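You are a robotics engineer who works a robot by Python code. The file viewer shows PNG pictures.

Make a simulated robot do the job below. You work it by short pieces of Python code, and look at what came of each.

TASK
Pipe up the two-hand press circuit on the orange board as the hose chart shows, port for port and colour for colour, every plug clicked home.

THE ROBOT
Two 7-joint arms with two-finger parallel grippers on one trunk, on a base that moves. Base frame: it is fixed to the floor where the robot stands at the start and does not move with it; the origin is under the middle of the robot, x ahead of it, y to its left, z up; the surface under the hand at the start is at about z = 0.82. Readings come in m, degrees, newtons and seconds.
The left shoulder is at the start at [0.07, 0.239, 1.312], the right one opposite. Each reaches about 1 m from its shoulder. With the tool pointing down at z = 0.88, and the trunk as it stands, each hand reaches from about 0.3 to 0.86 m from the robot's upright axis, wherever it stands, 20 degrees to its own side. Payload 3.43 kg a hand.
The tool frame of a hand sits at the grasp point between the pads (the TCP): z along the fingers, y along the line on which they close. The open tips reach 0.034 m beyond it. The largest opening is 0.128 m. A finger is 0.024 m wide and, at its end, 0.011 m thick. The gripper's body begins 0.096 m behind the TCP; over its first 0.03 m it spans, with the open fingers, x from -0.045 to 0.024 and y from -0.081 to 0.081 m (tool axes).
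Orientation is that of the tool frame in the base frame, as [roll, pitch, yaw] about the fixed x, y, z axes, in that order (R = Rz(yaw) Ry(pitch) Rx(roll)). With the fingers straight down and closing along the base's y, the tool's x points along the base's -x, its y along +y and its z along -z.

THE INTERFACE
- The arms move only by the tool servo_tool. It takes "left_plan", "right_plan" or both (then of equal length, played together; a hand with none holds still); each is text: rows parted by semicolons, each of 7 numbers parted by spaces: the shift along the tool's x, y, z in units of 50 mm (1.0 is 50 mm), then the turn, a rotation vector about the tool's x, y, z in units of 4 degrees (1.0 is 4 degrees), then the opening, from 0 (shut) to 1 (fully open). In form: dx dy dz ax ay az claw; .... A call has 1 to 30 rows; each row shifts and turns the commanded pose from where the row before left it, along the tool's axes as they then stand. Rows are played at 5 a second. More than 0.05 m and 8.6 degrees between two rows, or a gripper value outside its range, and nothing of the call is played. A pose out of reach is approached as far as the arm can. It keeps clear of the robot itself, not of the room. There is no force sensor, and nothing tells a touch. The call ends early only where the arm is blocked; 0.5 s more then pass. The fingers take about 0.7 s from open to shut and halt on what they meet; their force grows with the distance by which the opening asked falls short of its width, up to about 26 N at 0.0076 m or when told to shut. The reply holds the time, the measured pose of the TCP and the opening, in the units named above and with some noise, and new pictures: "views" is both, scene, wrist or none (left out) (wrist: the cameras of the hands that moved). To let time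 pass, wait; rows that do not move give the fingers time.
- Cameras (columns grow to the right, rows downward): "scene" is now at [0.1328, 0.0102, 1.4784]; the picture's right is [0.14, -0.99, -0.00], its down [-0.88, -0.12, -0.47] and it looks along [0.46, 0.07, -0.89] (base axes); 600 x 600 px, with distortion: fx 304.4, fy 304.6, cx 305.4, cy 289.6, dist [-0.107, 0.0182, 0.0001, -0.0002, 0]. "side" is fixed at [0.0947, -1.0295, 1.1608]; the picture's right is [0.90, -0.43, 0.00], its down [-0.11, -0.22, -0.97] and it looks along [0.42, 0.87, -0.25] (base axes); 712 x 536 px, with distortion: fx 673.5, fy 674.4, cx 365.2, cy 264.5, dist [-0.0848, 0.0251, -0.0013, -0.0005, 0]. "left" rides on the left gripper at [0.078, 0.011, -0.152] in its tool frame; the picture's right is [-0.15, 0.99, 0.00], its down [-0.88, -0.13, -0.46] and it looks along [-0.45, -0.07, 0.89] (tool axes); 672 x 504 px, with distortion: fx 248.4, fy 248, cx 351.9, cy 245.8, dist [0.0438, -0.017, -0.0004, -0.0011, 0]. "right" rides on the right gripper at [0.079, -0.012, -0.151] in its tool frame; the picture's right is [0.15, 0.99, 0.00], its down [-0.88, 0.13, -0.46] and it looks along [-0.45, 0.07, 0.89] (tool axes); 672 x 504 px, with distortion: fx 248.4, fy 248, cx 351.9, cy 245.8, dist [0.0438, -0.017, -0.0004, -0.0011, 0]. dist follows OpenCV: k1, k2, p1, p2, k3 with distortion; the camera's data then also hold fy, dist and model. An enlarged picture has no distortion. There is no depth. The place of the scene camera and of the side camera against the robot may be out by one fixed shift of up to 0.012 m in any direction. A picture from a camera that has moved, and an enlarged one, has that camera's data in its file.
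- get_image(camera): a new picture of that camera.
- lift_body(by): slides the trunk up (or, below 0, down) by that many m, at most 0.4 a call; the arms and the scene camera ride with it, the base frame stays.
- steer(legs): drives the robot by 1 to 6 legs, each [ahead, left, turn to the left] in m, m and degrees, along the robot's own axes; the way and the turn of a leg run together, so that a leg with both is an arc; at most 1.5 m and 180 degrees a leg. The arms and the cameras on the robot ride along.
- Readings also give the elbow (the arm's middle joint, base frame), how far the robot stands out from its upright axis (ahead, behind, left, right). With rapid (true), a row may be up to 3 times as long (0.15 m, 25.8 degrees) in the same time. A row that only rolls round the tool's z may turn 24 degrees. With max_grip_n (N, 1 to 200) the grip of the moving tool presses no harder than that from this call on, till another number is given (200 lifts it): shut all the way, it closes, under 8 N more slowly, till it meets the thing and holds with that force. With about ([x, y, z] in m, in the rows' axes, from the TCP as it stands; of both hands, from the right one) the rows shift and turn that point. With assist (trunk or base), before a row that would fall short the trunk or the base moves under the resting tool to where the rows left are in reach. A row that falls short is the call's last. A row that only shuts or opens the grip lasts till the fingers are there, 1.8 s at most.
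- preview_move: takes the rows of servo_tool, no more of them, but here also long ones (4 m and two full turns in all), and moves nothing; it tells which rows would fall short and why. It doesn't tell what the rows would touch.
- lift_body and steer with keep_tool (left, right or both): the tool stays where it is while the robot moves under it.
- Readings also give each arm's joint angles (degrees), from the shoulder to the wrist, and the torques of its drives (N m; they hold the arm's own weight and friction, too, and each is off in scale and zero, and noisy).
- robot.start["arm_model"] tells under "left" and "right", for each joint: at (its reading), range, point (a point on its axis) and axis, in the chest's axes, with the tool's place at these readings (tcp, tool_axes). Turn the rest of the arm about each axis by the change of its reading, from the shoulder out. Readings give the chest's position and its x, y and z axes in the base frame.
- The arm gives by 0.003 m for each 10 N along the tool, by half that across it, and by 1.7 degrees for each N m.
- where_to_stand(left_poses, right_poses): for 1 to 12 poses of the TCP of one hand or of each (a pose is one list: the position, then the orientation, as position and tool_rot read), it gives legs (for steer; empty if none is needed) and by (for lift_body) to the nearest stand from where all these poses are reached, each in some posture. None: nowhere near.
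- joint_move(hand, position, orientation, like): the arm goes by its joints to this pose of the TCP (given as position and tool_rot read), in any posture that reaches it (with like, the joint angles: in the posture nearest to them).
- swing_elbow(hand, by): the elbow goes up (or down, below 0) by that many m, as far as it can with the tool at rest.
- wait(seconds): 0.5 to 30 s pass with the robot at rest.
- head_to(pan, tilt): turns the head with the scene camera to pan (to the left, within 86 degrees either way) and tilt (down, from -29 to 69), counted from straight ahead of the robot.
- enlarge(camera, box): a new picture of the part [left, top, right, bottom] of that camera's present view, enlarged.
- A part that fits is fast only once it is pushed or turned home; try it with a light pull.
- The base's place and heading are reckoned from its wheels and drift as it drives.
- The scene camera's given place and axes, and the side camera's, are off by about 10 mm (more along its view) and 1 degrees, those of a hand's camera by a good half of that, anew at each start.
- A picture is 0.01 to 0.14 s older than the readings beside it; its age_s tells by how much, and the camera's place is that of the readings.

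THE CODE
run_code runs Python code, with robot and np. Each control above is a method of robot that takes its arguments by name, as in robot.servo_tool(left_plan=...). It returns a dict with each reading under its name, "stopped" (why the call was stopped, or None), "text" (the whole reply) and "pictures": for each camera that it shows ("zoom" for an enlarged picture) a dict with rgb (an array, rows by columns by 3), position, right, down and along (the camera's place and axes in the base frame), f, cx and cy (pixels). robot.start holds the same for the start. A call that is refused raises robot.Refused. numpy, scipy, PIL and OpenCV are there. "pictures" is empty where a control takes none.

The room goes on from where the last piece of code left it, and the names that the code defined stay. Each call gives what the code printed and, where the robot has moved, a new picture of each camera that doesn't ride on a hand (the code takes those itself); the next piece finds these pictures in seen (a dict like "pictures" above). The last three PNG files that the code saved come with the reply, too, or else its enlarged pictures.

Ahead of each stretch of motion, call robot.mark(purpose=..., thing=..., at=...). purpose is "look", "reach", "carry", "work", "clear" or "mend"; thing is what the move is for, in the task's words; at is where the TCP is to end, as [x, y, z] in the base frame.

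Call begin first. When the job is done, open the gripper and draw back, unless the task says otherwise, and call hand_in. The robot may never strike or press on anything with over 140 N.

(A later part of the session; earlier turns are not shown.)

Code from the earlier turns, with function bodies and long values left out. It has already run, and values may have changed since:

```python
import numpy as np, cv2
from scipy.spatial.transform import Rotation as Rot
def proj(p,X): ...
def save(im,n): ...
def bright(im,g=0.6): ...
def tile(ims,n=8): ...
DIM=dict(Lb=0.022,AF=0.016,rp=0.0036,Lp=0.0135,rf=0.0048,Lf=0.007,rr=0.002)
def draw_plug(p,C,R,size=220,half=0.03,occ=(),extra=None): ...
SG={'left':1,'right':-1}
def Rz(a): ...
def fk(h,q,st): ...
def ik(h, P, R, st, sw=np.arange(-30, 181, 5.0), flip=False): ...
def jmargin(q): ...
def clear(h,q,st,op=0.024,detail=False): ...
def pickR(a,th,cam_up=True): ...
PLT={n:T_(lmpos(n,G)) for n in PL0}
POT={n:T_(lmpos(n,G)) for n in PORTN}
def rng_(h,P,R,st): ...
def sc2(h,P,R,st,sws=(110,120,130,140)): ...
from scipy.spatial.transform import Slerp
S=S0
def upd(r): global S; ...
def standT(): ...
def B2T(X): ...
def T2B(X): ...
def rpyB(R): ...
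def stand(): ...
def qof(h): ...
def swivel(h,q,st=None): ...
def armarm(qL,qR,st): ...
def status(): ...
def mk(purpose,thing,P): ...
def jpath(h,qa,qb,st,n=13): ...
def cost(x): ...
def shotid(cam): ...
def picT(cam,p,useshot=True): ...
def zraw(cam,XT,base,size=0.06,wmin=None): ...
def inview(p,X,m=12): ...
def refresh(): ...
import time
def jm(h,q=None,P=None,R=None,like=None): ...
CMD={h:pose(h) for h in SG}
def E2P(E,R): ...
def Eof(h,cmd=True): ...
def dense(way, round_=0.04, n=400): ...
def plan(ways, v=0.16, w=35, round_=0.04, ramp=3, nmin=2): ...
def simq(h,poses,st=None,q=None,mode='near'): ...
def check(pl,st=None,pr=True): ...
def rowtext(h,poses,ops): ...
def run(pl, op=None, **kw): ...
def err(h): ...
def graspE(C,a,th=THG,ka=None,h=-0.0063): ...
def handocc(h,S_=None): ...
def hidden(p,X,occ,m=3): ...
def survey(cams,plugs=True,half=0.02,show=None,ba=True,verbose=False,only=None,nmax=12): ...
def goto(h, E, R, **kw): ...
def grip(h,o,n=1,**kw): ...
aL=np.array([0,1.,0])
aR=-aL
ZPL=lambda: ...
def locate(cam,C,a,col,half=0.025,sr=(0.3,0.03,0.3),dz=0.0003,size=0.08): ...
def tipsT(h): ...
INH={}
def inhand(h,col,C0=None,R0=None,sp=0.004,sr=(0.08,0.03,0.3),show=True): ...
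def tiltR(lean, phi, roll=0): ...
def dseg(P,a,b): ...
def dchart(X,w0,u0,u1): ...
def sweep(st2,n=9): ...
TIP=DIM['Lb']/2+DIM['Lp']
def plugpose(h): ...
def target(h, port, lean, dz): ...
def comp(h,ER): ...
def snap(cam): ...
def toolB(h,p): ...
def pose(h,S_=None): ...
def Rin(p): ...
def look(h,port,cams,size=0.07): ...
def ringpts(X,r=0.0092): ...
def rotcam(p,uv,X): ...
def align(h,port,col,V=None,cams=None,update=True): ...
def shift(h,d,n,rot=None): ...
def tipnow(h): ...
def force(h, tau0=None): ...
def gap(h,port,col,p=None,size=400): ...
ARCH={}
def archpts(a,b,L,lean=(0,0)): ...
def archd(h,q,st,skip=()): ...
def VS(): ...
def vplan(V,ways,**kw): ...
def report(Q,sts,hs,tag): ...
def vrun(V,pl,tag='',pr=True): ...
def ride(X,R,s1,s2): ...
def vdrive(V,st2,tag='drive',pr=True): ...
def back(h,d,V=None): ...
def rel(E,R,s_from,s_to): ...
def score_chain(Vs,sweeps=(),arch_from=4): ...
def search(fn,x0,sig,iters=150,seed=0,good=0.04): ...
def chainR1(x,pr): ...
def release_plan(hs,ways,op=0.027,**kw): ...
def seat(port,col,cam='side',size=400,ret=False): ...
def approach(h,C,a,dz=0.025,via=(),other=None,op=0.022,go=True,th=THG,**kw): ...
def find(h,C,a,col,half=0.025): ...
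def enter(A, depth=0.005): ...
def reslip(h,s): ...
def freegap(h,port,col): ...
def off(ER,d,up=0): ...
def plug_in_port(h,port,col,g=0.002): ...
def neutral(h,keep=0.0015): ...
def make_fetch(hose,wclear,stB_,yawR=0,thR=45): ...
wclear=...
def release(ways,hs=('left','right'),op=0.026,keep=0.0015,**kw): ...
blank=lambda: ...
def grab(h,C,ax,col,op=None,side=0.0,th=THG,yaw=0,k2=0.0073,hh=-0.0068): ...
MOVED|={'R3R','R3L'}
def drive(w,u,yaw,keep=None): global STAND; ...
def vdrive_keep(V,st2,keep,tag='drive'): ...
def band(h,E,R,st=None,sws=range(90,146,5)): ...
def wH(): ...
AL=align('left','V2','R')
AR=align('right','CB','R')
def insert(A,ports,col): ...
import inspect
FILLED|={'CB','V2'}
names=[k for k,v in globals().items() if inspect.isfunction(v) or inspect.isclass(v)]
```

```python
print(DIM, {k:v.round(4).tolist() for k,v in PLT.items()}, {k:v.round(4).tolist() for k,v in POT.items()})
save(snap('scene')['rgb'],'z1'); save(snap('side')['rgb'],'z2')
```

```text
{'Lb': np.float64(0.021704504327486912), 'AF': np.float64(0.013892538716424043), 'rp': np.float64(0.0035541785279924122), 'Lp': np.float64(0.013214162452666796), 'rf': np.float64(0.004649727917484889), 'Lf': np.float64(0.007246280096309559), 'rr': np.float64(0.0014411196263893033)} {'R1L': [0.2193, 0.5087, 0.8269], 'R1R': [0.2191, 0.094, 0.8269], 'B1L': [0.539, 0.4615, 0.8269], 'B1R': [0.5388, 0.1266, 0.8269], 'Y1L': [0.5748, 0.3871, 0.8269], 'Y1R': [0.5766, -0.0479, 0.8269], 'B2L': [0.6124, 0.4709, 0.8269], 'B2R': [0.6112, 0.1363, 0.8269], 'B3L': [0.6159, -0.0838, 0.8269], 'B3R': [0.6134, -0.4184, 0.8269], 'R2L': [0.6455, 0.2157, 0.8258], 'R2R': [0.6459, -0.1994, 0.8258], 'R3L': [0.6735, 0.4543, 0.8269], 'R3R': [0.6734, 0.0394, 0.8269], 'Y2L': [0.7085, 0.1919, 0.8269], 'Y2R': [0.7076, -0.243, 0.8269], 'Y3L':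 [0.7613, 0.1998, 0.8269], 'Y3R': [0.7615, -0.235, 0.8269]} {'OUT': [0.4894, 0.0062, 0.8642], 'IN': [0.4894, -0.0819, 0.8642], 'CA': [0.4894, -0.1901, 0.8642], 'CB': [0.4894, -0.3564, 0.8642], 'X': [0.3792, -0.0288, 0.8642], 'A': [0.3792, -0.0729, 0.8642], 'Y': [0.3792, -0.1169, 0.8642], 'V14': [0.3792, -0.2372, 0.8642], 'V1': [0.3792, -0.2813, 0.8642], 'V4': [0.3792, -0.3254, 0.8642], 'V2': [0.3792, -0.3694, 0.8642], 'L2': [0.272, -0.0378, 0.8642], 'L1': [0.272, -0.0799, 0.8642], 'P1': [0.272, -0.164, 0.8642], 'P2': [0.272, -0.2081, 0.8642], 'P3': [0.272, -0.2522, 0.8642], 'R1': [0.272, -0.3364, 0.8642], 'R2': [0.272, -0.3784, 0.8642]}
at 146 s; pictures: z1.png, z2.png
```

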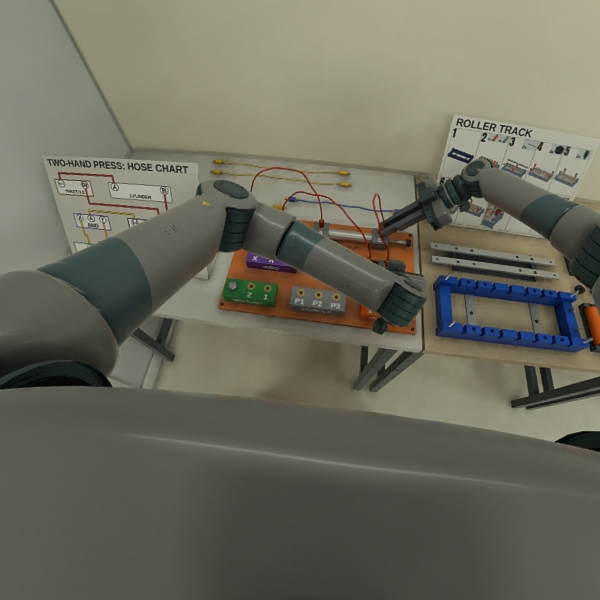

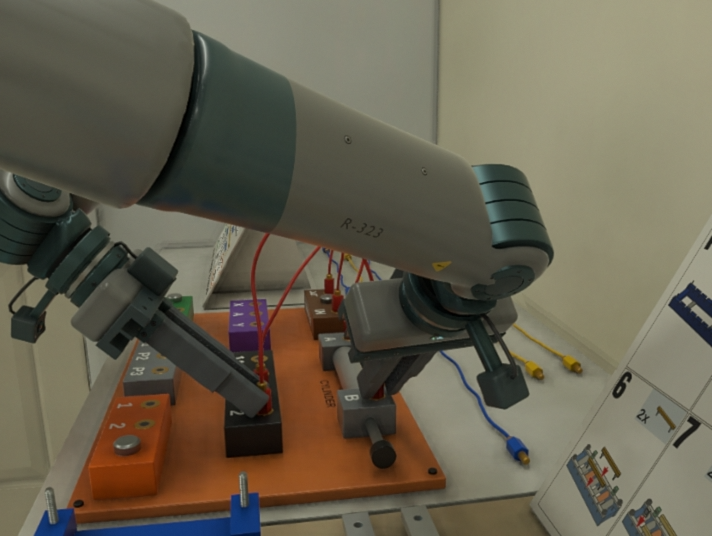

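```python
VS_=VS(); VS_['cmd']={h:neutral(h) for h in SG}
bl=back('left',0.07,VS_); br=back('right',0.07,VS_)
print(bl[0],br[0])
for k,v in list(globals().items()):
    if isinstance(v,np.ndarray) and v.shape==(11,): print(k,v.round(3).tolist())
try: print({h:[(w[0].round(3).tolist()) for w in wclear[h]] for h in wclear})
except Exception as e: print(e)
def make_fetch1(hose,wclear,yawR=0,thR=45,zc=None,lanemax=0.70):
    CR=PLT[hose+'R']; aY=Rz(yawR)@aR; EgR=graspE(CR,aY,thR); Lh=PLT[hose+'L'][1]-CR[1]; lane=CR[0]
    def chain(x,pr):
        V=VS_; st=V['st']; stA=(x[0],x[1],x[2],zc or st[3])
        preR=(np.array([EgR[0]-0.04,EgR[1]+x[8],1.11]),tiltR(270,x[9])); preL=(np.array(x[3:6]),tiltR(x[6],x[7]))
        w1={'left':wclear['left']+[rel(*preL,stA,st)],'right':wclear['right']+[rel(*preR,stA,st)]}
        pl1=vplan(V,w1,v=0.2,w=40); V1=vrun(V,pl1,'clear',pr); V2=vdrive(V1,stA,pr=pr)
        viaR=[(EgR+[-0.005,x[8]*0.5,0.14],tiltR(270+yawR,-thR+10))]
        V3=vrun(V2,vplan(V2,{'right':viaR+[(EgR+[0,0,0.03],pickR(aY,thR)),(EgR,pickR(aY,thR))]}),'pickR',pr)
        uL=x[10]; holdR=(np.array([min(lane,lanemax),uL-Lh+0.06,0.935]),tiltR(270,20))
        w4={'right':[(EgR+[0,0,0.035],tiltR(270+yawR,-thR+5)),((EgR+holdR[0])/2*[1,1,0]+[0,0,0.915],tiltR(270,-8)),holdR]}
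        V4=vrun(V3,vplan(V3,w4),'lift R',pr); EL=graspE(np.array([min(lane,0.72),uL,CR[2]]),aL)
        viaL=[(EL+[-0.005,0.02,0.17],tiltR(90,-25))]
        V6=vrun(V4,vplan(V4,{'left':viaL+[(EL+[0,0,0.04],pickR(aL,45)),(EL,pickR(aL,45))]}),'pickL',pr)
        if pr: return dict(w1=w1,stA=stA,viaR=viaR,w4=w4,viaL=viaL,uL=uL,V6=V6,EgR=EgR)
        return score_chain([V1,V3,V4,V6],[(V1,stA)])
    return chain
wc={'left':[bl,(bl[0]+[-0.01,0.05,0.10],tiltR(165,40)),(np.array([0.33,-0.12,1.13]),tiltR(125,25))],'right':[br,(br[0]+[0.0,-0.02,0.12],tiltR(275,30))]}
ch=make_fetch1('Y2',wc)
x0=[0.0,-0.08,0,0.62,0.2,1.15,90,0,0.0,-10,0.08]
import time; t=time.time(); F=ch(x0,True); print(time.time()-t, ch(x0,False))
```

```text
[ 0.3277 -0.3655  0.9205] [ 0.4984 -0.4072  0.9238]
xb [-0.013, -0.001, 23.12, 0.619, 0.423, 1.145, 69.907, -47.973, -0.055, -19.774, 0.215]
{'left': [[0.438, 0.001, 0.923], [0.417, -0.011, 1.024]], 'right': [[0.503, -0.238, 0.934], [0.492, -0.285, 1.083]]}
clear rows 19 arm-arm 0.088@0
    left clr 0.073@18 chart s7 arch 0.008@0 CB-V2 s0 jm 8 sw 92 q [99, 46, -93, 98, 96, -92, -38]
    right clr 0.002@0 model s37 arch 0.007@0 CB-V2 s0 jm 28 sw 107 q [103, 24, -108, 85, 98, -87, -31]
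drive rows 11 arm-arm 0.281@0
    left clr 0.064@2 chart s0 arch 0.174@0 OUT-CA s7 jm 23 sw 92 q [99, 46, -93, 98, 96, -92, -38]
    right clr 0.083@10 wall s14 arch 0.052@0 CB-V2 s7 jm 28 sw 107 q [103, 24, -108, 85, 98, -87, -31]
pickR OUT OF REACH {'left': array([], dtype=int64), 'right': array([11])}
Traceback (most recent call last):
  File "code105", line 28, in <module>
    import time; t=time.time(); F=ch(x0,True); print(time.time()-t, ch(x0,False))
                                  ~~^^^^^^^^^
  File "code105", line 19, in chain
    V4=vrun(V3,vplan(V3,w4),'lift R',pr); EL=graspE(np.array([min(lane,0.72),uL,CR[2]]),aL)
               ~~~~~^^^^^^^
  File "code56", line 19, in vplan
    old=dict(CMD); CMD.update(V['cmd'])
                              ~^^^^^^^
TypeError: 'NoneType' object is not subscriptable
at 146 s; pictures: none, as the robot has not moved
```

```python
def pkE(n,th=45,u=None,yaw=0,w=None):
    a=Rz(yaw)@(aL if n[2]=='L' else aR); C=PLT[n].copy()
    if u is not None: C[1]=u
    if w is not None: C[0]=w
    R=pickR(a,th); return E2P(graspE(C,a,th),R),R
def sc3(h,P,R,st,sws=(100,110,120,130,140)):
    q,sw=ik(h,P,R,st,list(sws))
    if len(q)<2: return -1,0,0
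    s=np.minimum(np.minimum(np.minimum(jmargin(q)/250,clear(h,q,st)),(q[:,3]-20)/400),archd(h,q,st)[0]+0.02)
    s2=np.minimum(s[:-1],s[1:]); k=s2.argmax()
    return s2[k],sw[k]+5,q[k,3]
for zc in(1.356,1.32,1.29,1.26,1.22):
    for u0 in(-0.14,-0.08,0,):
        print(zc,u0,[ '%s %d/%d/%d'%((n,)+tuple(np.array(sc3(h,*pkE(n,u=u),(0.01,u0,0,zc)))*[1000,1,1])) for h,n,u in(('right','Y2R',None),('left','Y2L',0.1),('right','B3R',None),('right','Y1R',None))])
```

```text
1.356 -0.14 ['Y2R -1000/0/0', 'Y2L 37/125/42', 'B3R 50/125/75', 'Y1R -1000/0/0']
1.356 -0.08 ['Y2R 14/105/25', 'Y2L 26/135/30', 'B3R 50/115/78', 'Y1R -9/105/29']
1.356 0 ['Y2R 43/105/43', 'Y2L -1000/0/0', 'B3R 50/115/79', 'Y1R 38/125/54']
1.32 -0.14 ['Y2R -1000/0/0', 'Y2L 37/135/49', 'B3R 50/125/79', 'Y1R -1000/0/0']
1.32 -0.08 ['Y2R 43/105/37', 'Y2L 38/135/40', 'B3R 50/125/82', 'Y1R 4/105/39']
1.32 0 ['Y2R 43/105/50', 'Y2L -1000/0/0', 'B3R 50/115/84', 'Y1R 34/125/60']
1.29 -0.14 ['Y2R 21/105/28', 'Y2L 37/135/54', 'B3R 50/125/83', 'Y1R -1000/0/0']
1.29 -0.08 ['Y2R 43/115/44', 'Y2L 39/135/46', 'B3R 50/125/86', 'Y1R 7/115/46']
1.29 0 ['Y2R 43/115/55', 'Y2L -1/135/26', 'B3R 50/115/88', 'Y1R 36/135/64']
1.26 -0.14 ['Y2R 41/115/36', 'Y2L 37/135/59', 'B3R 50/125/86', 'Y1R -36/105/26']
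1.26 -0.08 ['Y2R 43/135/49', 'Y2L 39/135/51', 'B3R 50/125/89', 'Y1R 4/125/50']
1.26 0 ['Y2R 43/115/59', 'Y2L 4/135/35', 'B3R 50/115/91', 'Y1R 38/135/68']
1.22 -0.14 ['Y2R 43/125/43', 'Y2L 38/135/63', 'B3R 50/125/90', 'Y1R -24/105/36']
1.22 -0.08 ['Y2R 43/125/54', 'Y2L 37/135/56', 'B3R 50/125/93', 'Y1R 8/125/55']
1.22 0 ['Y2R 43/125/64', 'Y2L 8/135/42', 'B3R 48/115/94', 'Y1R 40/135/72']
at 146 s; pictures: none, as the robot has not moved
```

```python
def insP(n,lean,dz=0):
    R=tiltR(lean,45); tip=np.array([0.0165,0,0.0525]); return POT[n]+[0,0,-0.013+dz]-R@tip,R
print({h:(INH[h][0]+INH[h][1][:,2]*TIP).round(4) for h in SG})
def pair(pL,lL,pR,lR,st,sws=np.arange(70,141,10),skip=()):
    out=[]
    for h,p,l in(('left',pL,lL),('right',pR,lR)):
        E,R=target(h,p,l,-0.013); q,sw=ik(h,E2P(E,R),R,st,list(sws))
        if len(q)==0: return -1,None
        s=np.minimum(np.minimum(jmargin(q)/250,clear(h,q,st)),(q[:,3]-20)/400); out.append((q,sw,s))
    return out
for zc in(1.356,1.29):
    for w0 in(-0.1,-0.15,-0.2,-0.25):
        for u0 in(-0.15,):
            o=pair('A',150,'V14',210,(w0,u0,0,zc))
            print(zc,w0,u0,[[(int(a),int(b*1000)) for a,b in zip(k[1],k[2])] for k in o])
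```

```text
{'left': array([ 0.0155, -0.0002,  0.0522]), 'right': array([ 0.0159, -0.0001,  0.0545])}
1.356 -0.1 -0.15 [[(70, 51), (80, 51), (90, 51), (100, 51), (110, 51), (120, 51), (130, 39), (140, 5)], [(70, 48), (80, 48), (90, 48), (100, 48), (110, 48), (120, 48), (130, 35), (140, 0)]]
1.356 -0.15 -0.15 [[(70, 63), (80, 63), (90, 63), (100, 63), (110, 63), (120, 63), (130, 40), (140, 5)], [(70, 67), (80, 67), (90, 67), (100, 67), (110, 67), (120, 67), (130, 36), (140, 1)]]
1.356 -0.2 -0.15 [[(70, 63), (80, 63), (90, 63), (100, 63), (110, 63), (120, 63), (130, 41), (140, 6)], [(70, 67), (80, 67), (90, 67), (100, 67), (110, 67), (120, 67), (130, 38), (140, 2)]]
1.356 -0.25 -0.15 [[(70, 63), (80, 63), (90, 63), (100, 63), (110, 63), (120, 63), (130, 44), (140, 8)], [(70, 67), (80, 67), (90, 67), (100, 67), (110, 67), (120, 67), (130, 41), (140, 4)]]
1.29 -0.1 -0.15 [[(70, 18), (80, 18), (90, 18), (100, 18), (110, 18), (120, 18), (130, 18), (140, 6)], [(70, 10), (80, 15), (90, 15), (100, 15), (110, 15), (120, 15), (130, 15), (140, 1)]]
1.29 -0.15 -0.15 [[(70, 44), (80, 44), (90, 44), (100, 44), (110, 44), (120, 44), (130, 39), (140, 5)], [(70, 31), (80, 41), (90, 41), (100, 41), (110, 41), (120, 41), (130, 35), (140, 0)]]
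1.29 -0.2 -0.15 [[(70, 63), (80, 63), (90, 63), (100, 63), (110, 63), (120, 63), (130, 40), (140, 5)], [(70, 52), (80, 67), (90, 67), (100, 67), (110, 67), (120, 67), (130, 36), (140, 1)]]
1.29 -0.25 -0.15 [[(70, 63), (80, 63), (90, 63), (100, 63), (110, 63), (120, 63), (130, 41), (140, 6)], [(70, 67), (80, 67), (90, 67), (100, 67), (110, 67), (120, 67), (130, 38), (140, 2)]]
at 146 s; pictures: none, as the robot has not moved
```

```python
ch=make_fetch1('Y2',wc,zc=1.29)
x0=[0.0,-0.08,0,0.62,0.22,1.15,90,-25,0.0,-20,0.10]
t=time.time(); print(ch(x0,False),time.time()-t)
xb=search(ch,x0,[0.015,0.03,3,0.03,0.04,0.02,15,15,0.04,10,0.02],iters=120,good=0.035); print(time.time()-t)
F=ch(xb,True)
```

```text
0.012220061395651849 0.33588099479675293
best 0.017 [0.0, -0.076, -1.061, 0.627, 0.205, 1.153, 89.547, -21.981, -0.005, -23.7, 0.098]
30.373172998428345
clear rows 20 arm-arm 0.089@0
    left clr 0.079@0 board s37 arch 0.008@0 CB-V2 s0 jm 7 sw 98 q [108, 36, -100, 96, 93, -108, -32]
    right clr 0.002@0 model s37 arch 0.007@0 CB-V2 s0 jm 16 sw 111 q [108, 15, -110, 80, 98, -99, -31]
drive rows 11 arm-arm 0.133@0
    left clr 0.112@4 chart s0 arch 0.227@2 OUT-CA s7 jm 7 sw 98 q [108, 36, -100, 96, 93, -108, -32]
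    right clr 0.083@10 wall s14 arch 0.108@1 CB-V2 s7 jm 16 sw 111 q [108, 15, -110, 80, 98, -99, -31]
pickR rows 12 arm-arm 0.133@0
    right clr 0.043@11 wall s14 arch 0.062@11 OUT-CA s44 jm 14 sw 130 q [78, -9, -127, 38, 80, -93, -38]
lift R rows 13 arm-arm 0.212@2
    right clr 0.043@0 wall s14 arch 0.071@0 OUT-CA s44 jm 16 sw 94 q [83, 37, -95, 76, 103, -68, -55]
pickL rows 15 arm-arm 0.130@14
    left clr 0.018@14 chart s48 arch 0.081@14 OUT-CA s43 jm 7 sw 121 q [77, -3, -119, 44, 73, -97, -36]
at 146 s; pictures: none, as the robot has not moved
```

```python
def score_chain(Vs,sweeps=(),skip0=4):
    m=1
    for i,V_ in enumerate(Vs):
        if V_ is None: return -1
        Q=V_['Q']; st=V_['st']; N=len(Q['left']); ix=np.arange(N-1,(skip0 if i==0 else 0)-1,-2)
        m=min(m,armarm(Q['left'][ix],Q['right'][ix],st).min()-0.01)
        for h in SG:
            if np.ptp(Q[h],axis=0).max()<1e-6: continue
            m=min(m,clear(h,Q[h][ix],st,0.03).min(),jmargin(Q[h]).min()/200,(Q[h][:,3].min()-18)/300,archd(h,Q[h][ix],st)[0].min()+0.02)
    for V_,st2 in sweeps:
        s1=np.array(V_['st'])
        for s in(0.33,0.66,1):
            for h in SG:
                sk=tuple(s1+(np.array(st2)-s1)*s); m=min(m,clear(h,V_['q'][h][None],sk,0.03)[0],archd(h,V_['q'][h][None],sk)[0][0])
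    return m
x0=[0.0,-0.10,-1,0.62,0.18,1.15,90,-22,0.0,-22,0.05]
xb=search(ch,x0,[0.015,0.03,3,0.03,0.04,0.02,15,15,0.04,10,0.03],iters=200,good=0.04)
F=ch(xb,True)
```

```text
best 0.04 [0.013, -0.072, -5.459, 0.622, 0.183, 1.144, 93.442, -6.801, -0.028, -15.291, 0.085]
clear rows 19 arm-arm 0.088@0
    left clr 0.079@0 board s37 arch 0.008@0 CB-V2 s0 jm 8 sw 92 q [106, 48, -93, 103, 99, -102, -26]
    right clr 0.002@0 model s37 arch 0.007@0 CB-V2 s0 jm 19 sw 105 q [106, 18, -105, 82, 98, -96, -35]
drive rows 11 arm-arm 0.237@0
    left clr 0.087@10 lwall s48 arch 0.231@4 OUT-CA s7 jm 13 sw 92 q [106, 48, -93, 103, 99, -102, -26]
    right clr 0.083@10 wall s14 arch 0.108@1 CB-V2 s7 jm 19 sw 105 q [106, 18, -105, 82, 98, -96, -35]
pickR rows 12 arm-arm 0.187@5
    right clr 0.043@11 wall s14 arch 0.056@11 OUT-CA s44 jm 9 sw 131 q [77, -14, -127, 35, 80, -93, -41]
lift R rows 13 arm-arm 0.206@1
    right clr 0.040@12 chart2 s37 arch 0.066@0 OUT-CA s44 jm 11 sw 94 q [83, 32, -94, 74, 104, -69, -58]
pickL rows 15 arm-arm 0.131@14
    left clr 0.042@14 chart s48 arch 0.092@14 OUT-CA s43 jm 13 sw 119 q [78, 4, -118, 54, 74, -99, -29]
at 146 s; pictures: none, as the robot has not moved
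```

```python
mk('clear','red hose CB-V2',E2P(*F['w1']['right'][-1]))
ok=release(F['w1'],v=0.2,w=40); print(ok); status()
ims=[seat(p,'R') for p in('V2','CB')]
save(tile(ims,2),'z1')
```

```text
True
t 151.6 stand [-0.188 -0.233  0.423  1.358]
left E [0.3925 0.0833 1.21  ] z [-0.02   0.111 -0.994] x [-0.161  0.98   0.113] op 0.0256 q [ 108.   48.  -96.  104.  100. -100.  -26.] sw 94 clr 0.133 chart 0.375
right E [ 0.4843 -0.3644  1.1768] z [ 0.027 -0.265 -0.964] x [ 0.096 -0.959  0.266] op 0.0255 q [ 108.   18. -107.   83.  100.  -94.  -34.] sw 107 clr 0.275 wall 0.312
V2 side face above port mm 0.21 ring gap 1.05 (0.95) xy [-0.  0.] tilt [-0.002  0.028] n 88 rms 0.068
CB side face above port mm -0.40 ring gap 0.50 (0.94) xy [0.4 1.2] tilt [-0.006  0.019] n 92 rms 0.098
at 152 s; pictures: scene, side, z1.png
```

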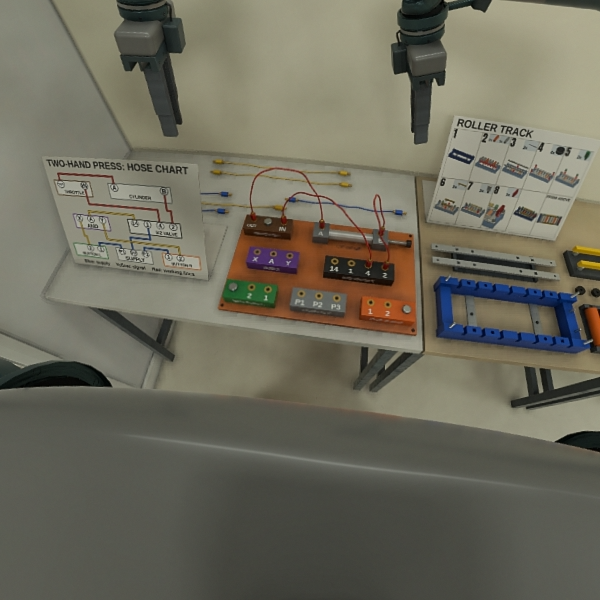

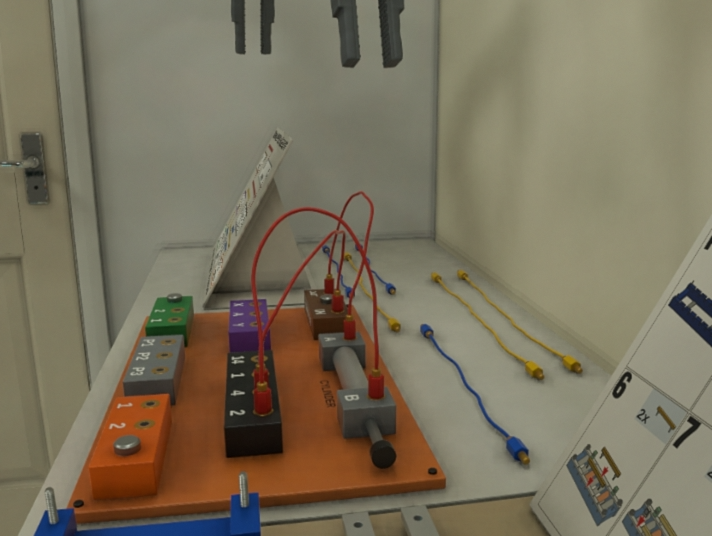

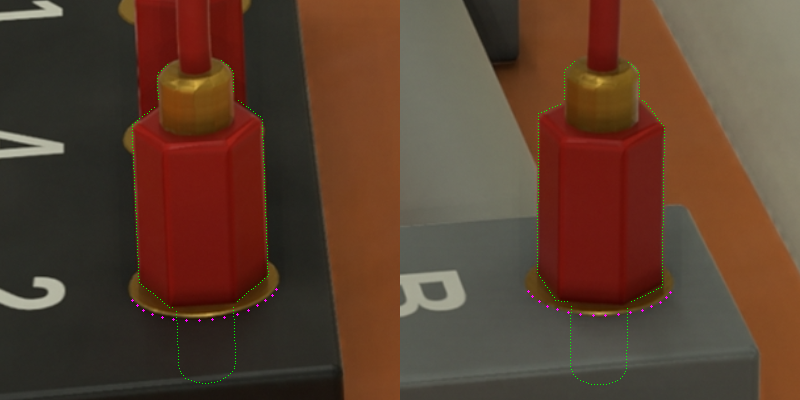

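```python
def liftb(zc):
    dz=zc-stand()[3]; old={h:CMD[h] for h in SG}; z0=stand()[3]
    upd(robot.lift_body(by=float(dz)))
    for h in SG:
        P,R=pose(h); CMD[h]=((P+B2T(S[h+'_position']))/2,R)
stA=F['stA']
mk('reach','yellow hose for A-V14',E2P(F['EgR'],pickR(aR,45)))
liftb(1.29); drive(*stA[:3]); survey(['scene'],nmax=6); blank(); status()
```

```text
scene 5 of 6 L1 Y3R B1R R2 B3R | mean offset mm [ 1.4  3.4 -0. ] sd [0.5 0.6 0. ]
t 155.9 stand [ 0.016 -0.071 -5.743  1.289]
left E [0.6302 0.1805 1.1427] z [-0.004  0.116 -0.993] x [-0.055  0.992  0.116] op 0.0256 q [109.  48. -98. 104. 101. -99. -26.] sw 95 clr 0.085 lwall 0.375
right E [ 0.6743 -0.2735  1.1092] z [-0.    -0.265 -0.964] x [-0.008 -0.964  0.265] op 0.0255 q [ 109.   18. -108.   83.  100.  -94.  -34.] sw 107 clr 0.085 wall 0.312
at 156 s; pictures: scene, side, blank.png
```

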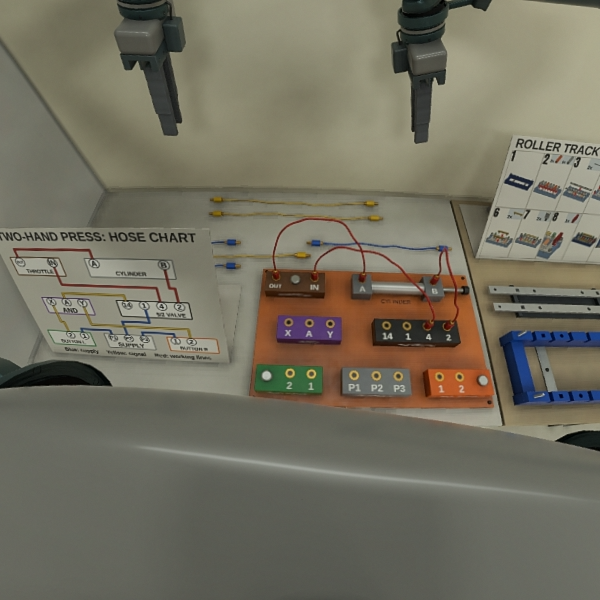

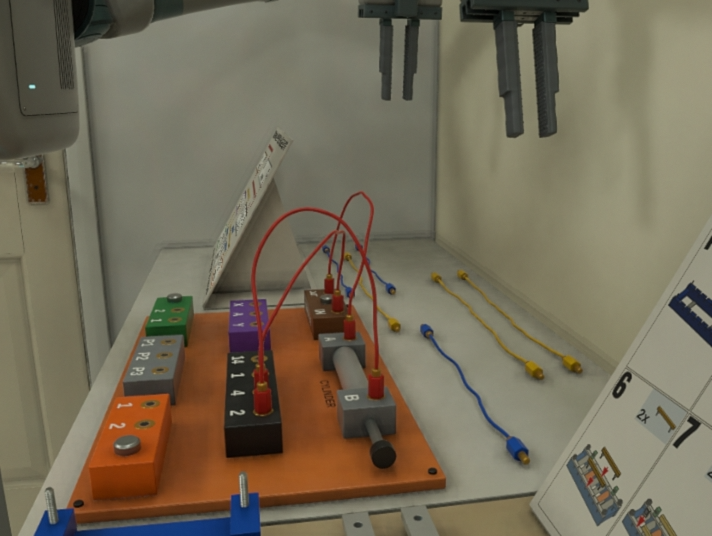

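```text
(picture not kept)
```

```python
C=PLT['Y2R'].copy(); mk('reach','yellow hose plug for V14',E2P(graspE(C,aR),pickR(aR,45)))
V=approach('right',C,aR,via=F['viaR']); MOVED|={'Y2R','Y2L'}; status()
C,ax=find('right',C,aR,'Y'); print(C-PLT['Y2R'])
```

```text
rows 11 arm-arm 0.188@5
    right clr 0.043@10 wall s14 arch 0.080@10 OUT-CA s44 jm 10 sw 133 q [81, -13, -129, 41, 84, -94, -38]
t 158.4 stand [ 0.016 -0.071 -5.743  1.288]
left E [0.63   0.1818 1.142 ] z [-0.005  0.115 -0.993] x [-0.055  0.992  0.115] op 0.0256 q [109.  48. -98. 104. 101. -99. -26.] sw 95 clr 0.086 lwall 0.374
right E [ 0.709  -0.243   0.8543] z [-0.008 -0.707 -0.707] x [ 0.002 -0.707  0.707] op 0.0217 q [  81.  -10. -125.   45.   80.  -96.  -36.] sw 129 clr 0.049 wall 0.276
plug [ 0.7077 -0.2432  0.8271] axis [-0.0058 -0.9999 -0.0122] roll 0.2 n 133 rms 0.045
[ 0.0001 -0.0002  0.0001]
at 158 s; pictures: scene, side, z1.png
```

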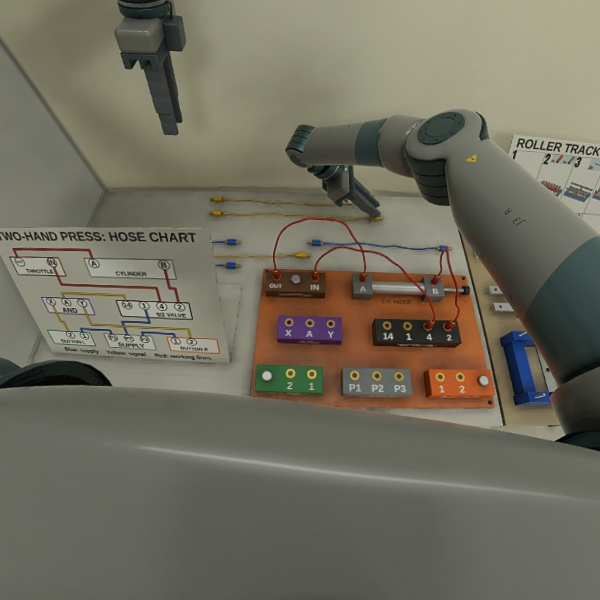

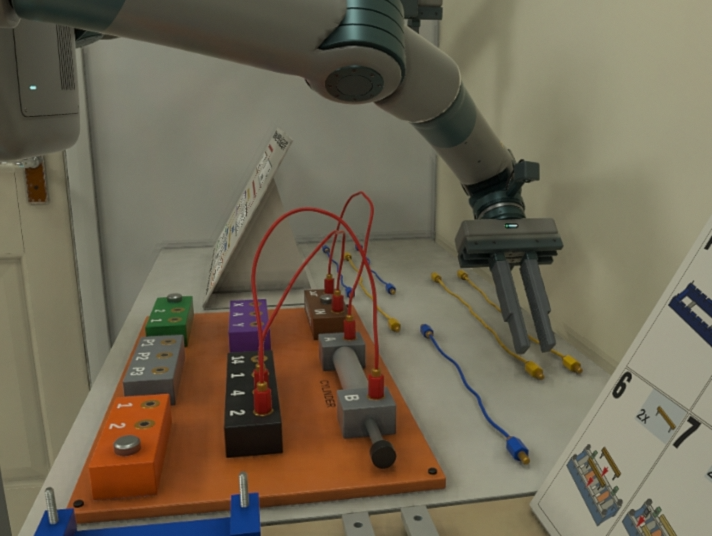

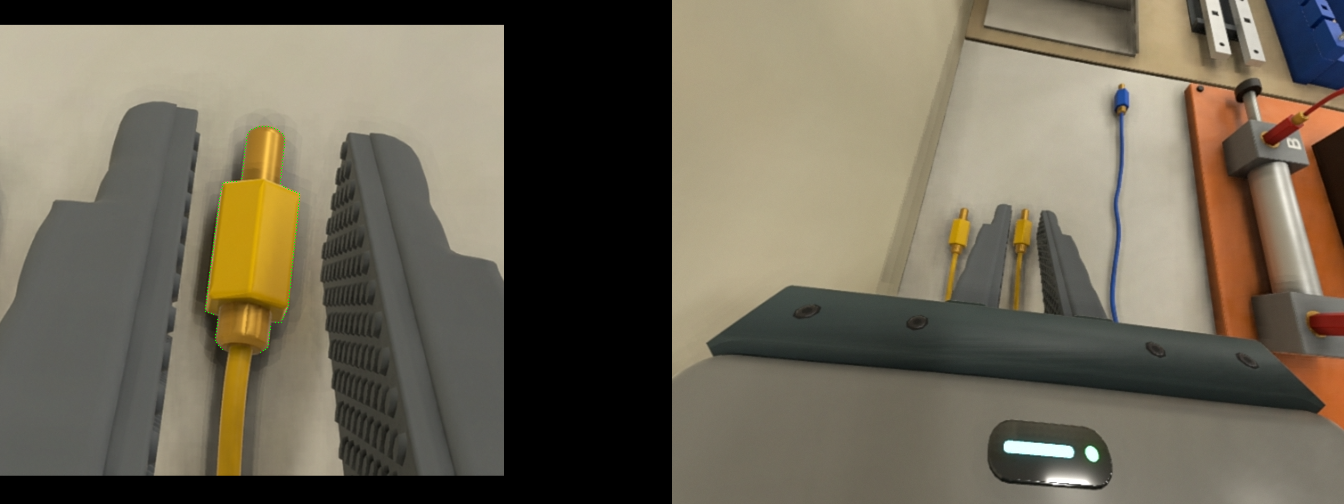

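```python
grab('right',C,ax,'Y',op=0.022); status()
p=picT('right',zraw('right',[C],snap('right'),0.055),False)
hsv=cv2.cvtColor(cv2.GaussianBlur(p['rgb'],(0,0),1).astype(np.float32)/255,cv2.COLOR_RGB2HSV)
Cp,Rp=plugpose('right')
for nm,X in(('bodyL',Cp+[0.003,0,0.006]),('bodyR',Cp+[-0.003,0,0.006]),('pin',Cp+Rp[:,2]*0.017+[0.001,0,0.003]),('ferr',Cp-Rp[:,2]*0.015+[0.002,0,0.004])):
    uv=proj(p,X)[0].astype(int); print(nm,np.median(hsv[uv[1]-6:uv[1]+6,uv[0]-6:uv[0]+6].reshape(-1,3),0))
```

```text
rows 4 arm-arm 0.199@0
    right clr 0.044@0 wall s14 arch 0.057@3 OUT-CA s44 jm 10 sw 129 q [77, -13, -125, 37, 77, -94, -39]
opening 0.0146 E-target [-1.2 -0.1 -0.2]
right in hand [-0.09  0.11 36.9 ] axis [0.7114 0.0243 0.7024] pitch 45.4 tip [17.03  0.69 53.8 ] n 130 rms 0.088
expected [-0.35  0.   36.03] K2 along 6.6 K depth 6.3
t 160.1 stand [ 0.016 -0.071 -5.743  1.287]
left E [0.6298 0.1821 1.1418] z [-0.005  0.114 -0.993] x [-0.055  0.992  0.115] op 0.0256 q [109.  48. -98. 104. 101. -99. -26.] sw 95 clr 0.086 lwall 0.374
right E [ 0.7064 -0.242   0.8285] z [-0.    -0.711 -0.704] x [-0.002 -0.704  0.711] op 0.0146 q [  77.  -12. -123.   41.   76.  -96.  -37.] sw 126 clr 0.051 wall 0.266
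bodyL [44.8193  0.927   0.698 ]
bodyR [44.5714  0.9779  0.7098]
pin [38.2758  0.7582  0.5961]
ferr [38.0769  0.7667  0.5294]
at 160 s; pictures: scene, side, z1.png
```

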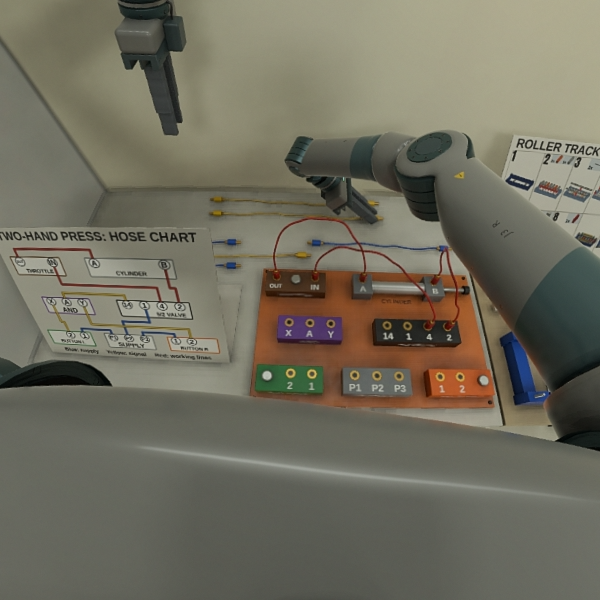

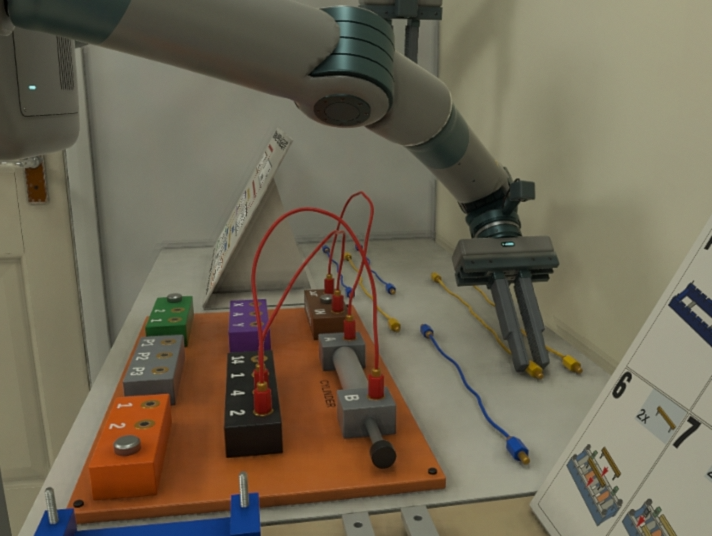

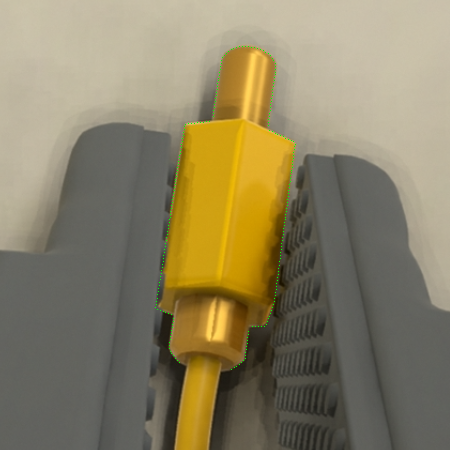

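```python
w4=F['w4']; pl=plan(w4,v=0.16,w=35); V=vrun(VS(),pl)
mk('carry','yellow hose for A-V14',pl['right'][-1][0]); run(pl); status()
b=picT('scene',snap('scene'))
f,p=locate('scene',np.array([0.708,0.085,0.827]),aL,'Y',half=0.035,size=0.12)
save(draw_plug(p,f['C'],f['R'],500,0.06),'z1')
```

```text
rows 13 arm-arm 0.204@1
    right clr 0.040@12 chart2 s37 arch 0.065@0 OUT-CA s44 jm 12 sw 89 q [81, 33, -89, 75, 100, -72, -57]
t 163.1 stand [ 0.016 -0.071 -5.743  1.286]
left E [0.6306 0.1813 1.1422] z [-0.004  0.115 -0.993] x [-0.055  0.992  0.115] op 0.0256 q [ 109.   48.  -98.  104.  101. -100.  -26.] sw 95 clr 0.085 lwall 0.374
right E [ 0.6996 -0.2894  0.9367] z [-0.002  0.343 -0.939] x [-0.002 -0.939 -0.343] op 0.0145 q [ 82.  34. -90.  77. 101. -72. -55.] sw 90 clr 0.045 chart2 0.353
plug [0.7084 0.0876 0.8268] axis [ 0.0744  0.9966 -0.036 ] roll 4.3 n 101 rms 0.063
at 163 s; pictures: scene, side, z1.png
```

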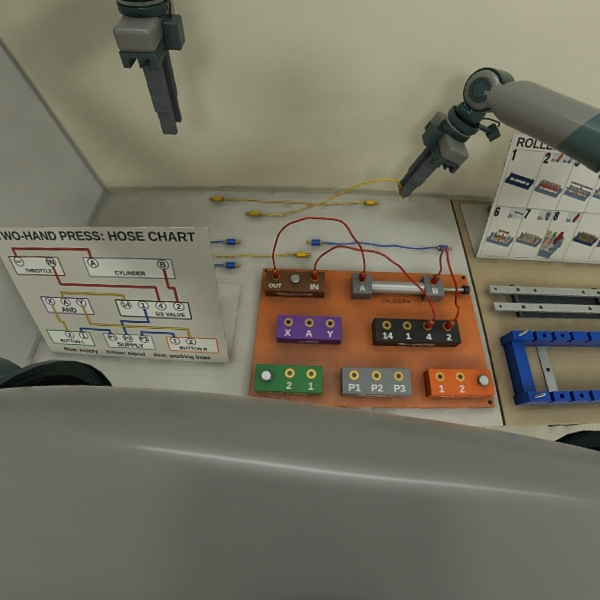

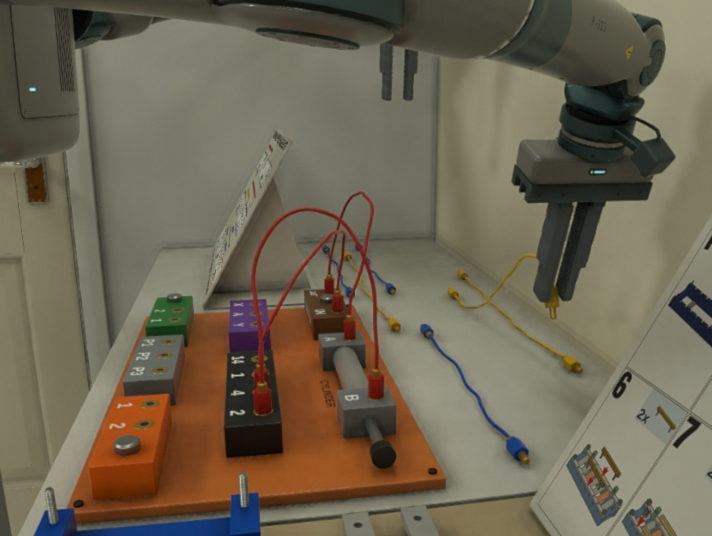

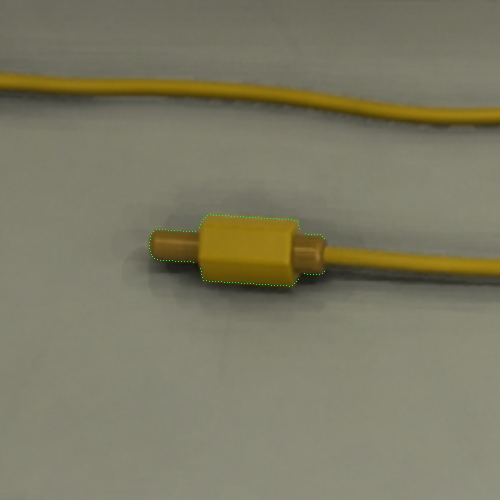

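```python
CL=f['C'].copy(); CL[2]=ZPL(); axL=f['R'][:,2]*[1,1,0]; axL/=np.linalg.norm(axL)
EL=graspE(CL,axL); band('left',EL,pickR(axL,45)); band('left',EL+[0,0,0.025],pickR(axL,45))
viaL=[(EL+[-0.005,0.02,0.17],tiltR(90,-25))]
V=approach('left',CL,axL,via=viaL,go=False)
print([round(float(swivel('left',q,stand()))) for q in V['Q']['left']], (clear('left',V['Q']['left'],stand(),0.03)*1000).round())
```

```text
left [(90, -18, 2), (95, -8, 4), (100, 2, 6), (105, 14, 9), (110, 27, 11), (115, 39, 14), (120, 49, 16), (125, 49, 19), (130, 49, 18), (135, 49, 14), (140, 49, 9), (145, 49, 5)]
left [(90, -8, 0), (95, 3, 2), (100, 16, 4), (105, 30, 7), (110, 43, 9), (115, 49, 12), (120, 49, 15), (125, 49, 18), (130, 49, 18), (135, 49, 14), (140, 49, 9), (145, 49, 5)]
 rows 13 arm-arm 0.141@12
    left clr 0.048@7 wall s32 arch 0.101@12 OUT-CA s42 jm 16 sw 122 q [83, 7, -121, 64, 76, -98, -27]
[96, 97, 98, 100, 102, 104, 107, 110, 113, 116, 119, 121, 122] [ 94. 106.  99.  85.  72.  60.  50.  48.  48.  49.  49.  50.  50.]
at 163 s; pictures: none, as the robot has not moved
```

```python
mk('reach','yellow hose plug for A',E2P(EL,pickR(axL,45)))
V=approach('left',CL,axL,via=viaL); status()
C,ax=find('left',CL,axL,'Y'); print(C-CL)
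```

```text
rows 13 arm-arm 0.141@12
    left clr 0.048@7 wall s32 arch 0.101@12 OUT-CA s42 jm 16 sw 122 q [83, 7, -121, 64, 76, -98, -27]
t 167.0 stand [ 0.016 -0.071 -5.743  1.288]
left E [0.7091 0.0893 0.8555] z [ 0.05   0.704 -0.709] x [0.052 0.707 0.705] op 0.0215 q [  83.    8. -120.   66.   75.  -99.  -25.] sw 121 clr 0.056 wall 0.308
right E [ 0.6998 -0.2906  0.9352] z [-0.004  0.342 -0.94 ] x [-0.007 -0.94  -0.342] op 0.0145 q [ 81.  34. -90.  77. 100. -72. -55.] sw 90 clr 0.044 chart2 0.353
plug [0.7075 0.0877 0.8269] axis [ 0.0453  0.9989 -0.0108] roll -0.4 n 135 rms 0.037
[-0.0009  0.0001 -0.    ]
at 167 s; pictures: scene, side, z1.png
```

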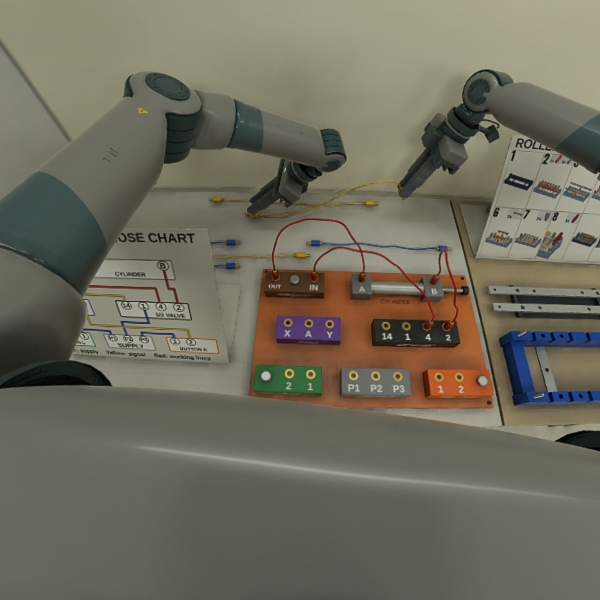

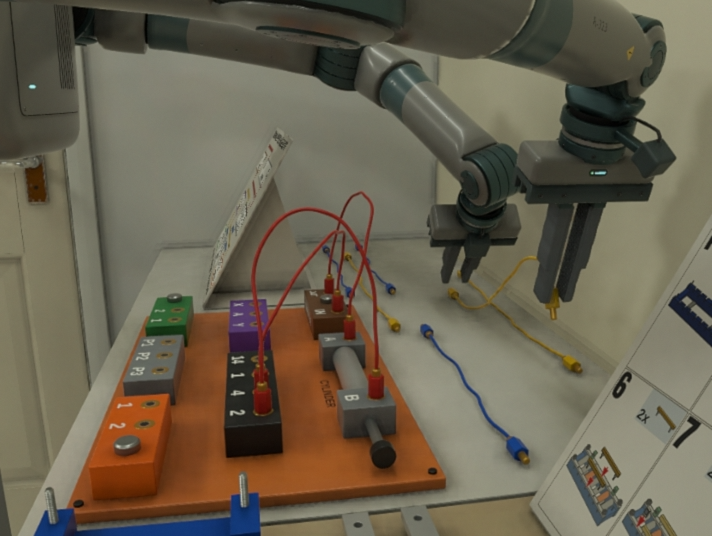

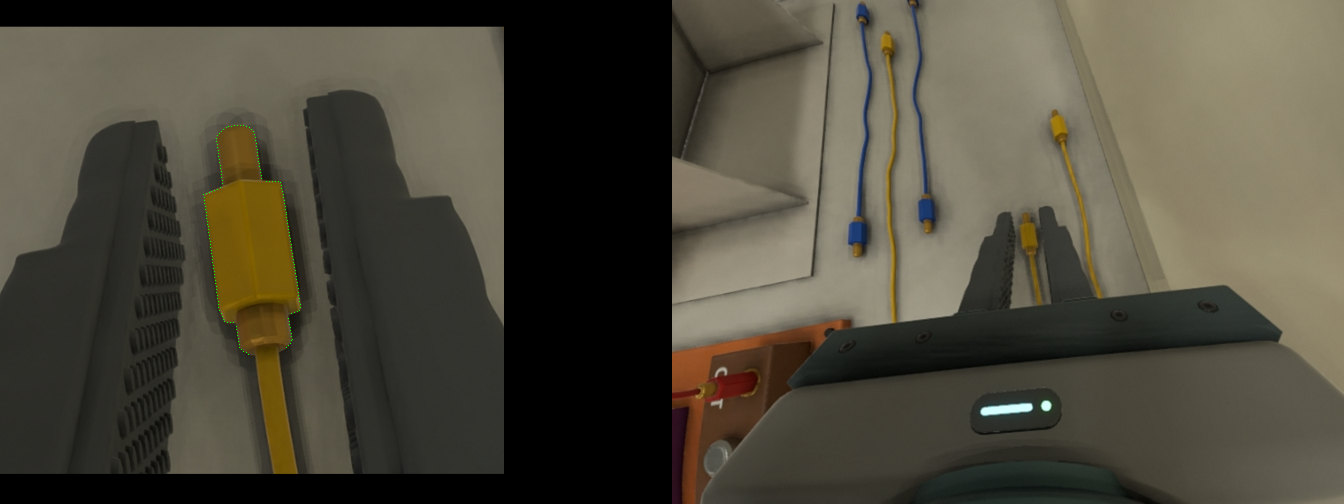

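```python
grab('left',C,ax,'Y',op=0.022,k2=0.006); status()
```

```text
rows 5 arm-arm 0.129@4
    left clr 0.049@4 wall s32 arch 0.089@4 OUT-CA s43 jm 16 sw 121 q [79, 5, -119, 59, 74, -98, -27]
opening 0.0145 E-target [-0.8 -0.5 -0.2]
left in hand [ 0.8  -0.2  37.67] axis [ 0.7057 -0.0059  0.7085] pitch 44.9 tip [17.79 -0.34 54.72] n 131 rms 0.064
expected [ 0.57  0.   36.95] K2 along 5.3 K depth 6.5
t 168.9 stand [ 0.016 -0.071 -5.743  1.289]
left E [0.7066 0.0847 0.8284] z [ 0.036  0.713 -0.7  ] x [0.03  0.7   0.714] op 0.0145 q [  80.    6. -120.   61.   74.  -99.  -26.] sw 121 clr 0.055 wall 0.299
right E [ 0.6995 -0.2908  0.9354] z [-0.003  0.342 -0.94 ] x [-0.006 -0.94  -0.342] op 0.0145 q [ 81.  34. -90.  77. 100. -72. -55.] sw 90 clr 0.045 chart2 0.353
at 169 s; pictures: scene, side, z1.png
```

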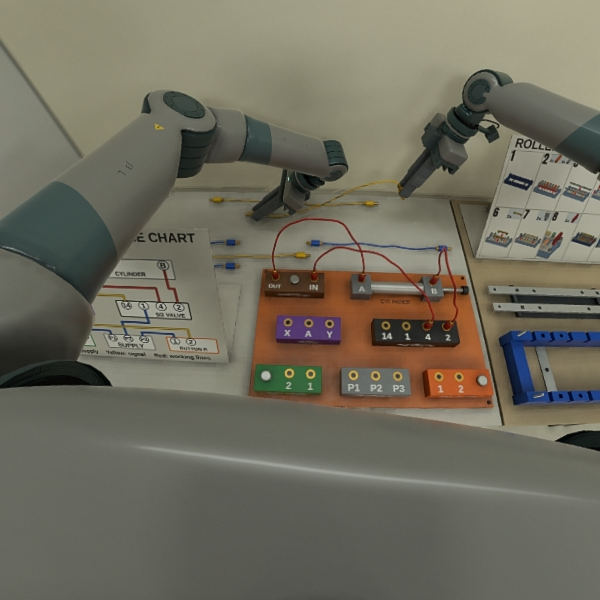

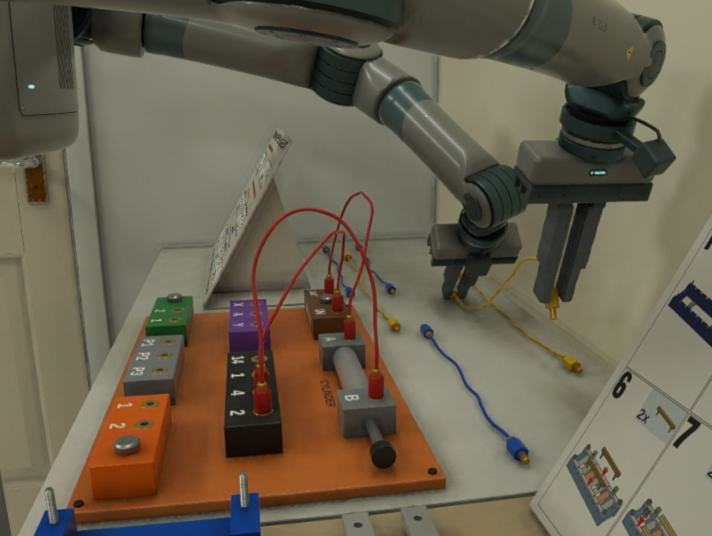

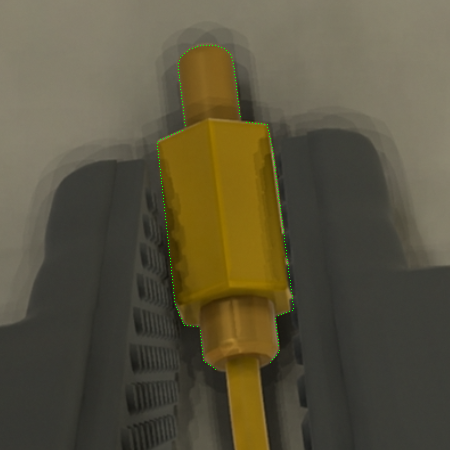

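```python
def plugpts(h,Q,st):
    F_=fk(h,Q,st); c,r=INH[h]; return np.stack([F_['P']+F_['R']@(c+r[:,2]*s) for s in(-0.015,0,0.02)],1)
def plugarch(h,Q,st):
    X=plugpts(h,Q,st); return min(np.linalg.norm(X[:,:,None]-P,axis=-1).min() for P in ARCH.values())-0.009
def hosed(V_): return np.linalg.norm(plugpts('left',V_['Q']['left'],V_['st'])[:,0]-plugpts('right',V_['Q']['right'],V_['st'])[:,0],axis=1)
def make_carry(pL,lL,pR,lR,Lmax,dzs=(0.009,0.009),offs=((0,0,0),(0,0,0))):
    def chain(x,pr):
        V=VS_; st=V['st']; stI=(x[0],x[1],x[2],st[3])
        HL=target('left',POT[pL]+offs[0],lL,dzs[0]); HR=target('right',POT[pR]+offs[1],lR,dzs[1])
        topL=(np.array(x[3:6]),tiltR(x[9],x[10])); topR=(np.array(x[6:9]),tiltR(x[11],x[12]))
        EL,RL=back('left',0,V); ER,RR=back('right',0,V); tL=rel(*topL,stI,st); tR=rel(*topR,stI,st)
        mid=lambda a,b,s:Slerp([0,1],Rot.from_matrix([a,b]))([s]).as_matrix()[0]
        w1={'left':[(EL+[0,-0.004,0.035],mid(RL,tL[1],0.04)),(EL+(tL[0]-EL)*[0.2,0.6,0.7],mid(RL,tL[1],0.5)),tL],'right':[(ER+(tR[0]-ER)*[0.2,0.5,0.6],mid(RR,tR[1],0.4)),tR]}
        V1=vrun(V,vplan(V,w1,v=0.18,w=38),'lift',pr); V2=vdrive(V1,stI,pr=pr)
        w2={'left':[(HL[0]+[x[13],0,0.08],HL[1]),HL],'right':[(HR[0]+[x[13],0,0.08],HR[1]),HR]}
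        V3=vrun(V2,vplan(V2,w2,v=0.16,w=35),'hover',pr)
        pa=[min(plugarch(h,V1['Q'][h],st) for h in SG),min(plugarch(h,V1['q'][h][None],tuple(np.array(st)+(np.array(stI)-st)*s)) for h in SG for s in np.linspace(0,1,9)),min(plugarch(h,V3['Q'][h],stI) for h in SG)]
        hd=np.r_[hosed(V1)[3:],hosed(V3)]
        if pr: print('plug-arch',np.round(pa,3),'hose span',hd.round(2)); return dict(w1=w1,stI=stI,w2=w2,HL=HL,HR=HR,V3=V3)
        return min(score_chain([V1,V3],[(V1,stI)],skip0=2),min(pa)+0.005,Lmax-hd.max()+0.04)
    return chain
VS_=VS(); ch=make_carry('A',150,'V14',210,0.36)
x0=[-0.22,-0.15,0,0.38,-0.04,1.10,0.38,-0.28,1.10,130,35,230,35,-0.005]
print(ch(x0,False)); 
xb=search(ch,x0,[0.02,0.03,2,0.02,0.02,0.01,0.02,0.02,0.01,10,6,10,6,0.01],iters=120,good=0.04); K=ch(xb,True)
```

```text
0.049657074475092836
best 0.05 [-0.22, -0.15, 0.0, 0.38, -0.04, 1.1, 0.38, -0.28, 1.1, 130.0, 35.0, 230.0, 35.0, -0.005]
lift rows 15 arm-arm 0.132@0
    left clr 0.049@0 wall s32 arch 0.094@0 OUT-CA s43 jm 16 sw 84 q [87, 49, -81, 123, 77, -65, 26]
    right clr 0.043@0 chart2 s37 arch 0.129@14 CB-V2 s37 jm 21 sw 90 q [94, 52, -90, 123, 80, -59, 25]
drive rows 11 arm-arm 0.204@0
    left clr 0.083@0 lwall s49 arch 0.074@4 OUT-CA s0 jm 21 sw 84 q [87, 49, -81, 123, 77, -65, 26]
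    right clr 0.195@0 wall s0 arch 0.067@8 CB-V2 s0 jm 21 sw 90 q [94, 52, -90, 123, 80, -59, 25]
hover rows 10 arm-arm 0.121@8
    left clr 0.085@9 chart s32 arch 0.099@9 IN-V4 s7 jm 13 sw 86 q [57, 42, -85, 125, 22, -64, 61]
    right clr 0.088@9 board s37 arch 0.043@5 IN-V4 s0 jm 12 sw 92 q [63, 43, -93, 126, 20, -62, 67]
plug-arch [0.112 0.053 0.056] hose span [0.34 0.32 0.31 0.29 0.28 0.27 0.26 0.25 0.25 0.24 0.24 0.23 0.23 0.22 0.21 0.19 0.18 0.17 0.16 0.16 0.16 0.16]
at 169 s; pictures: none, as the robot has not moved
```

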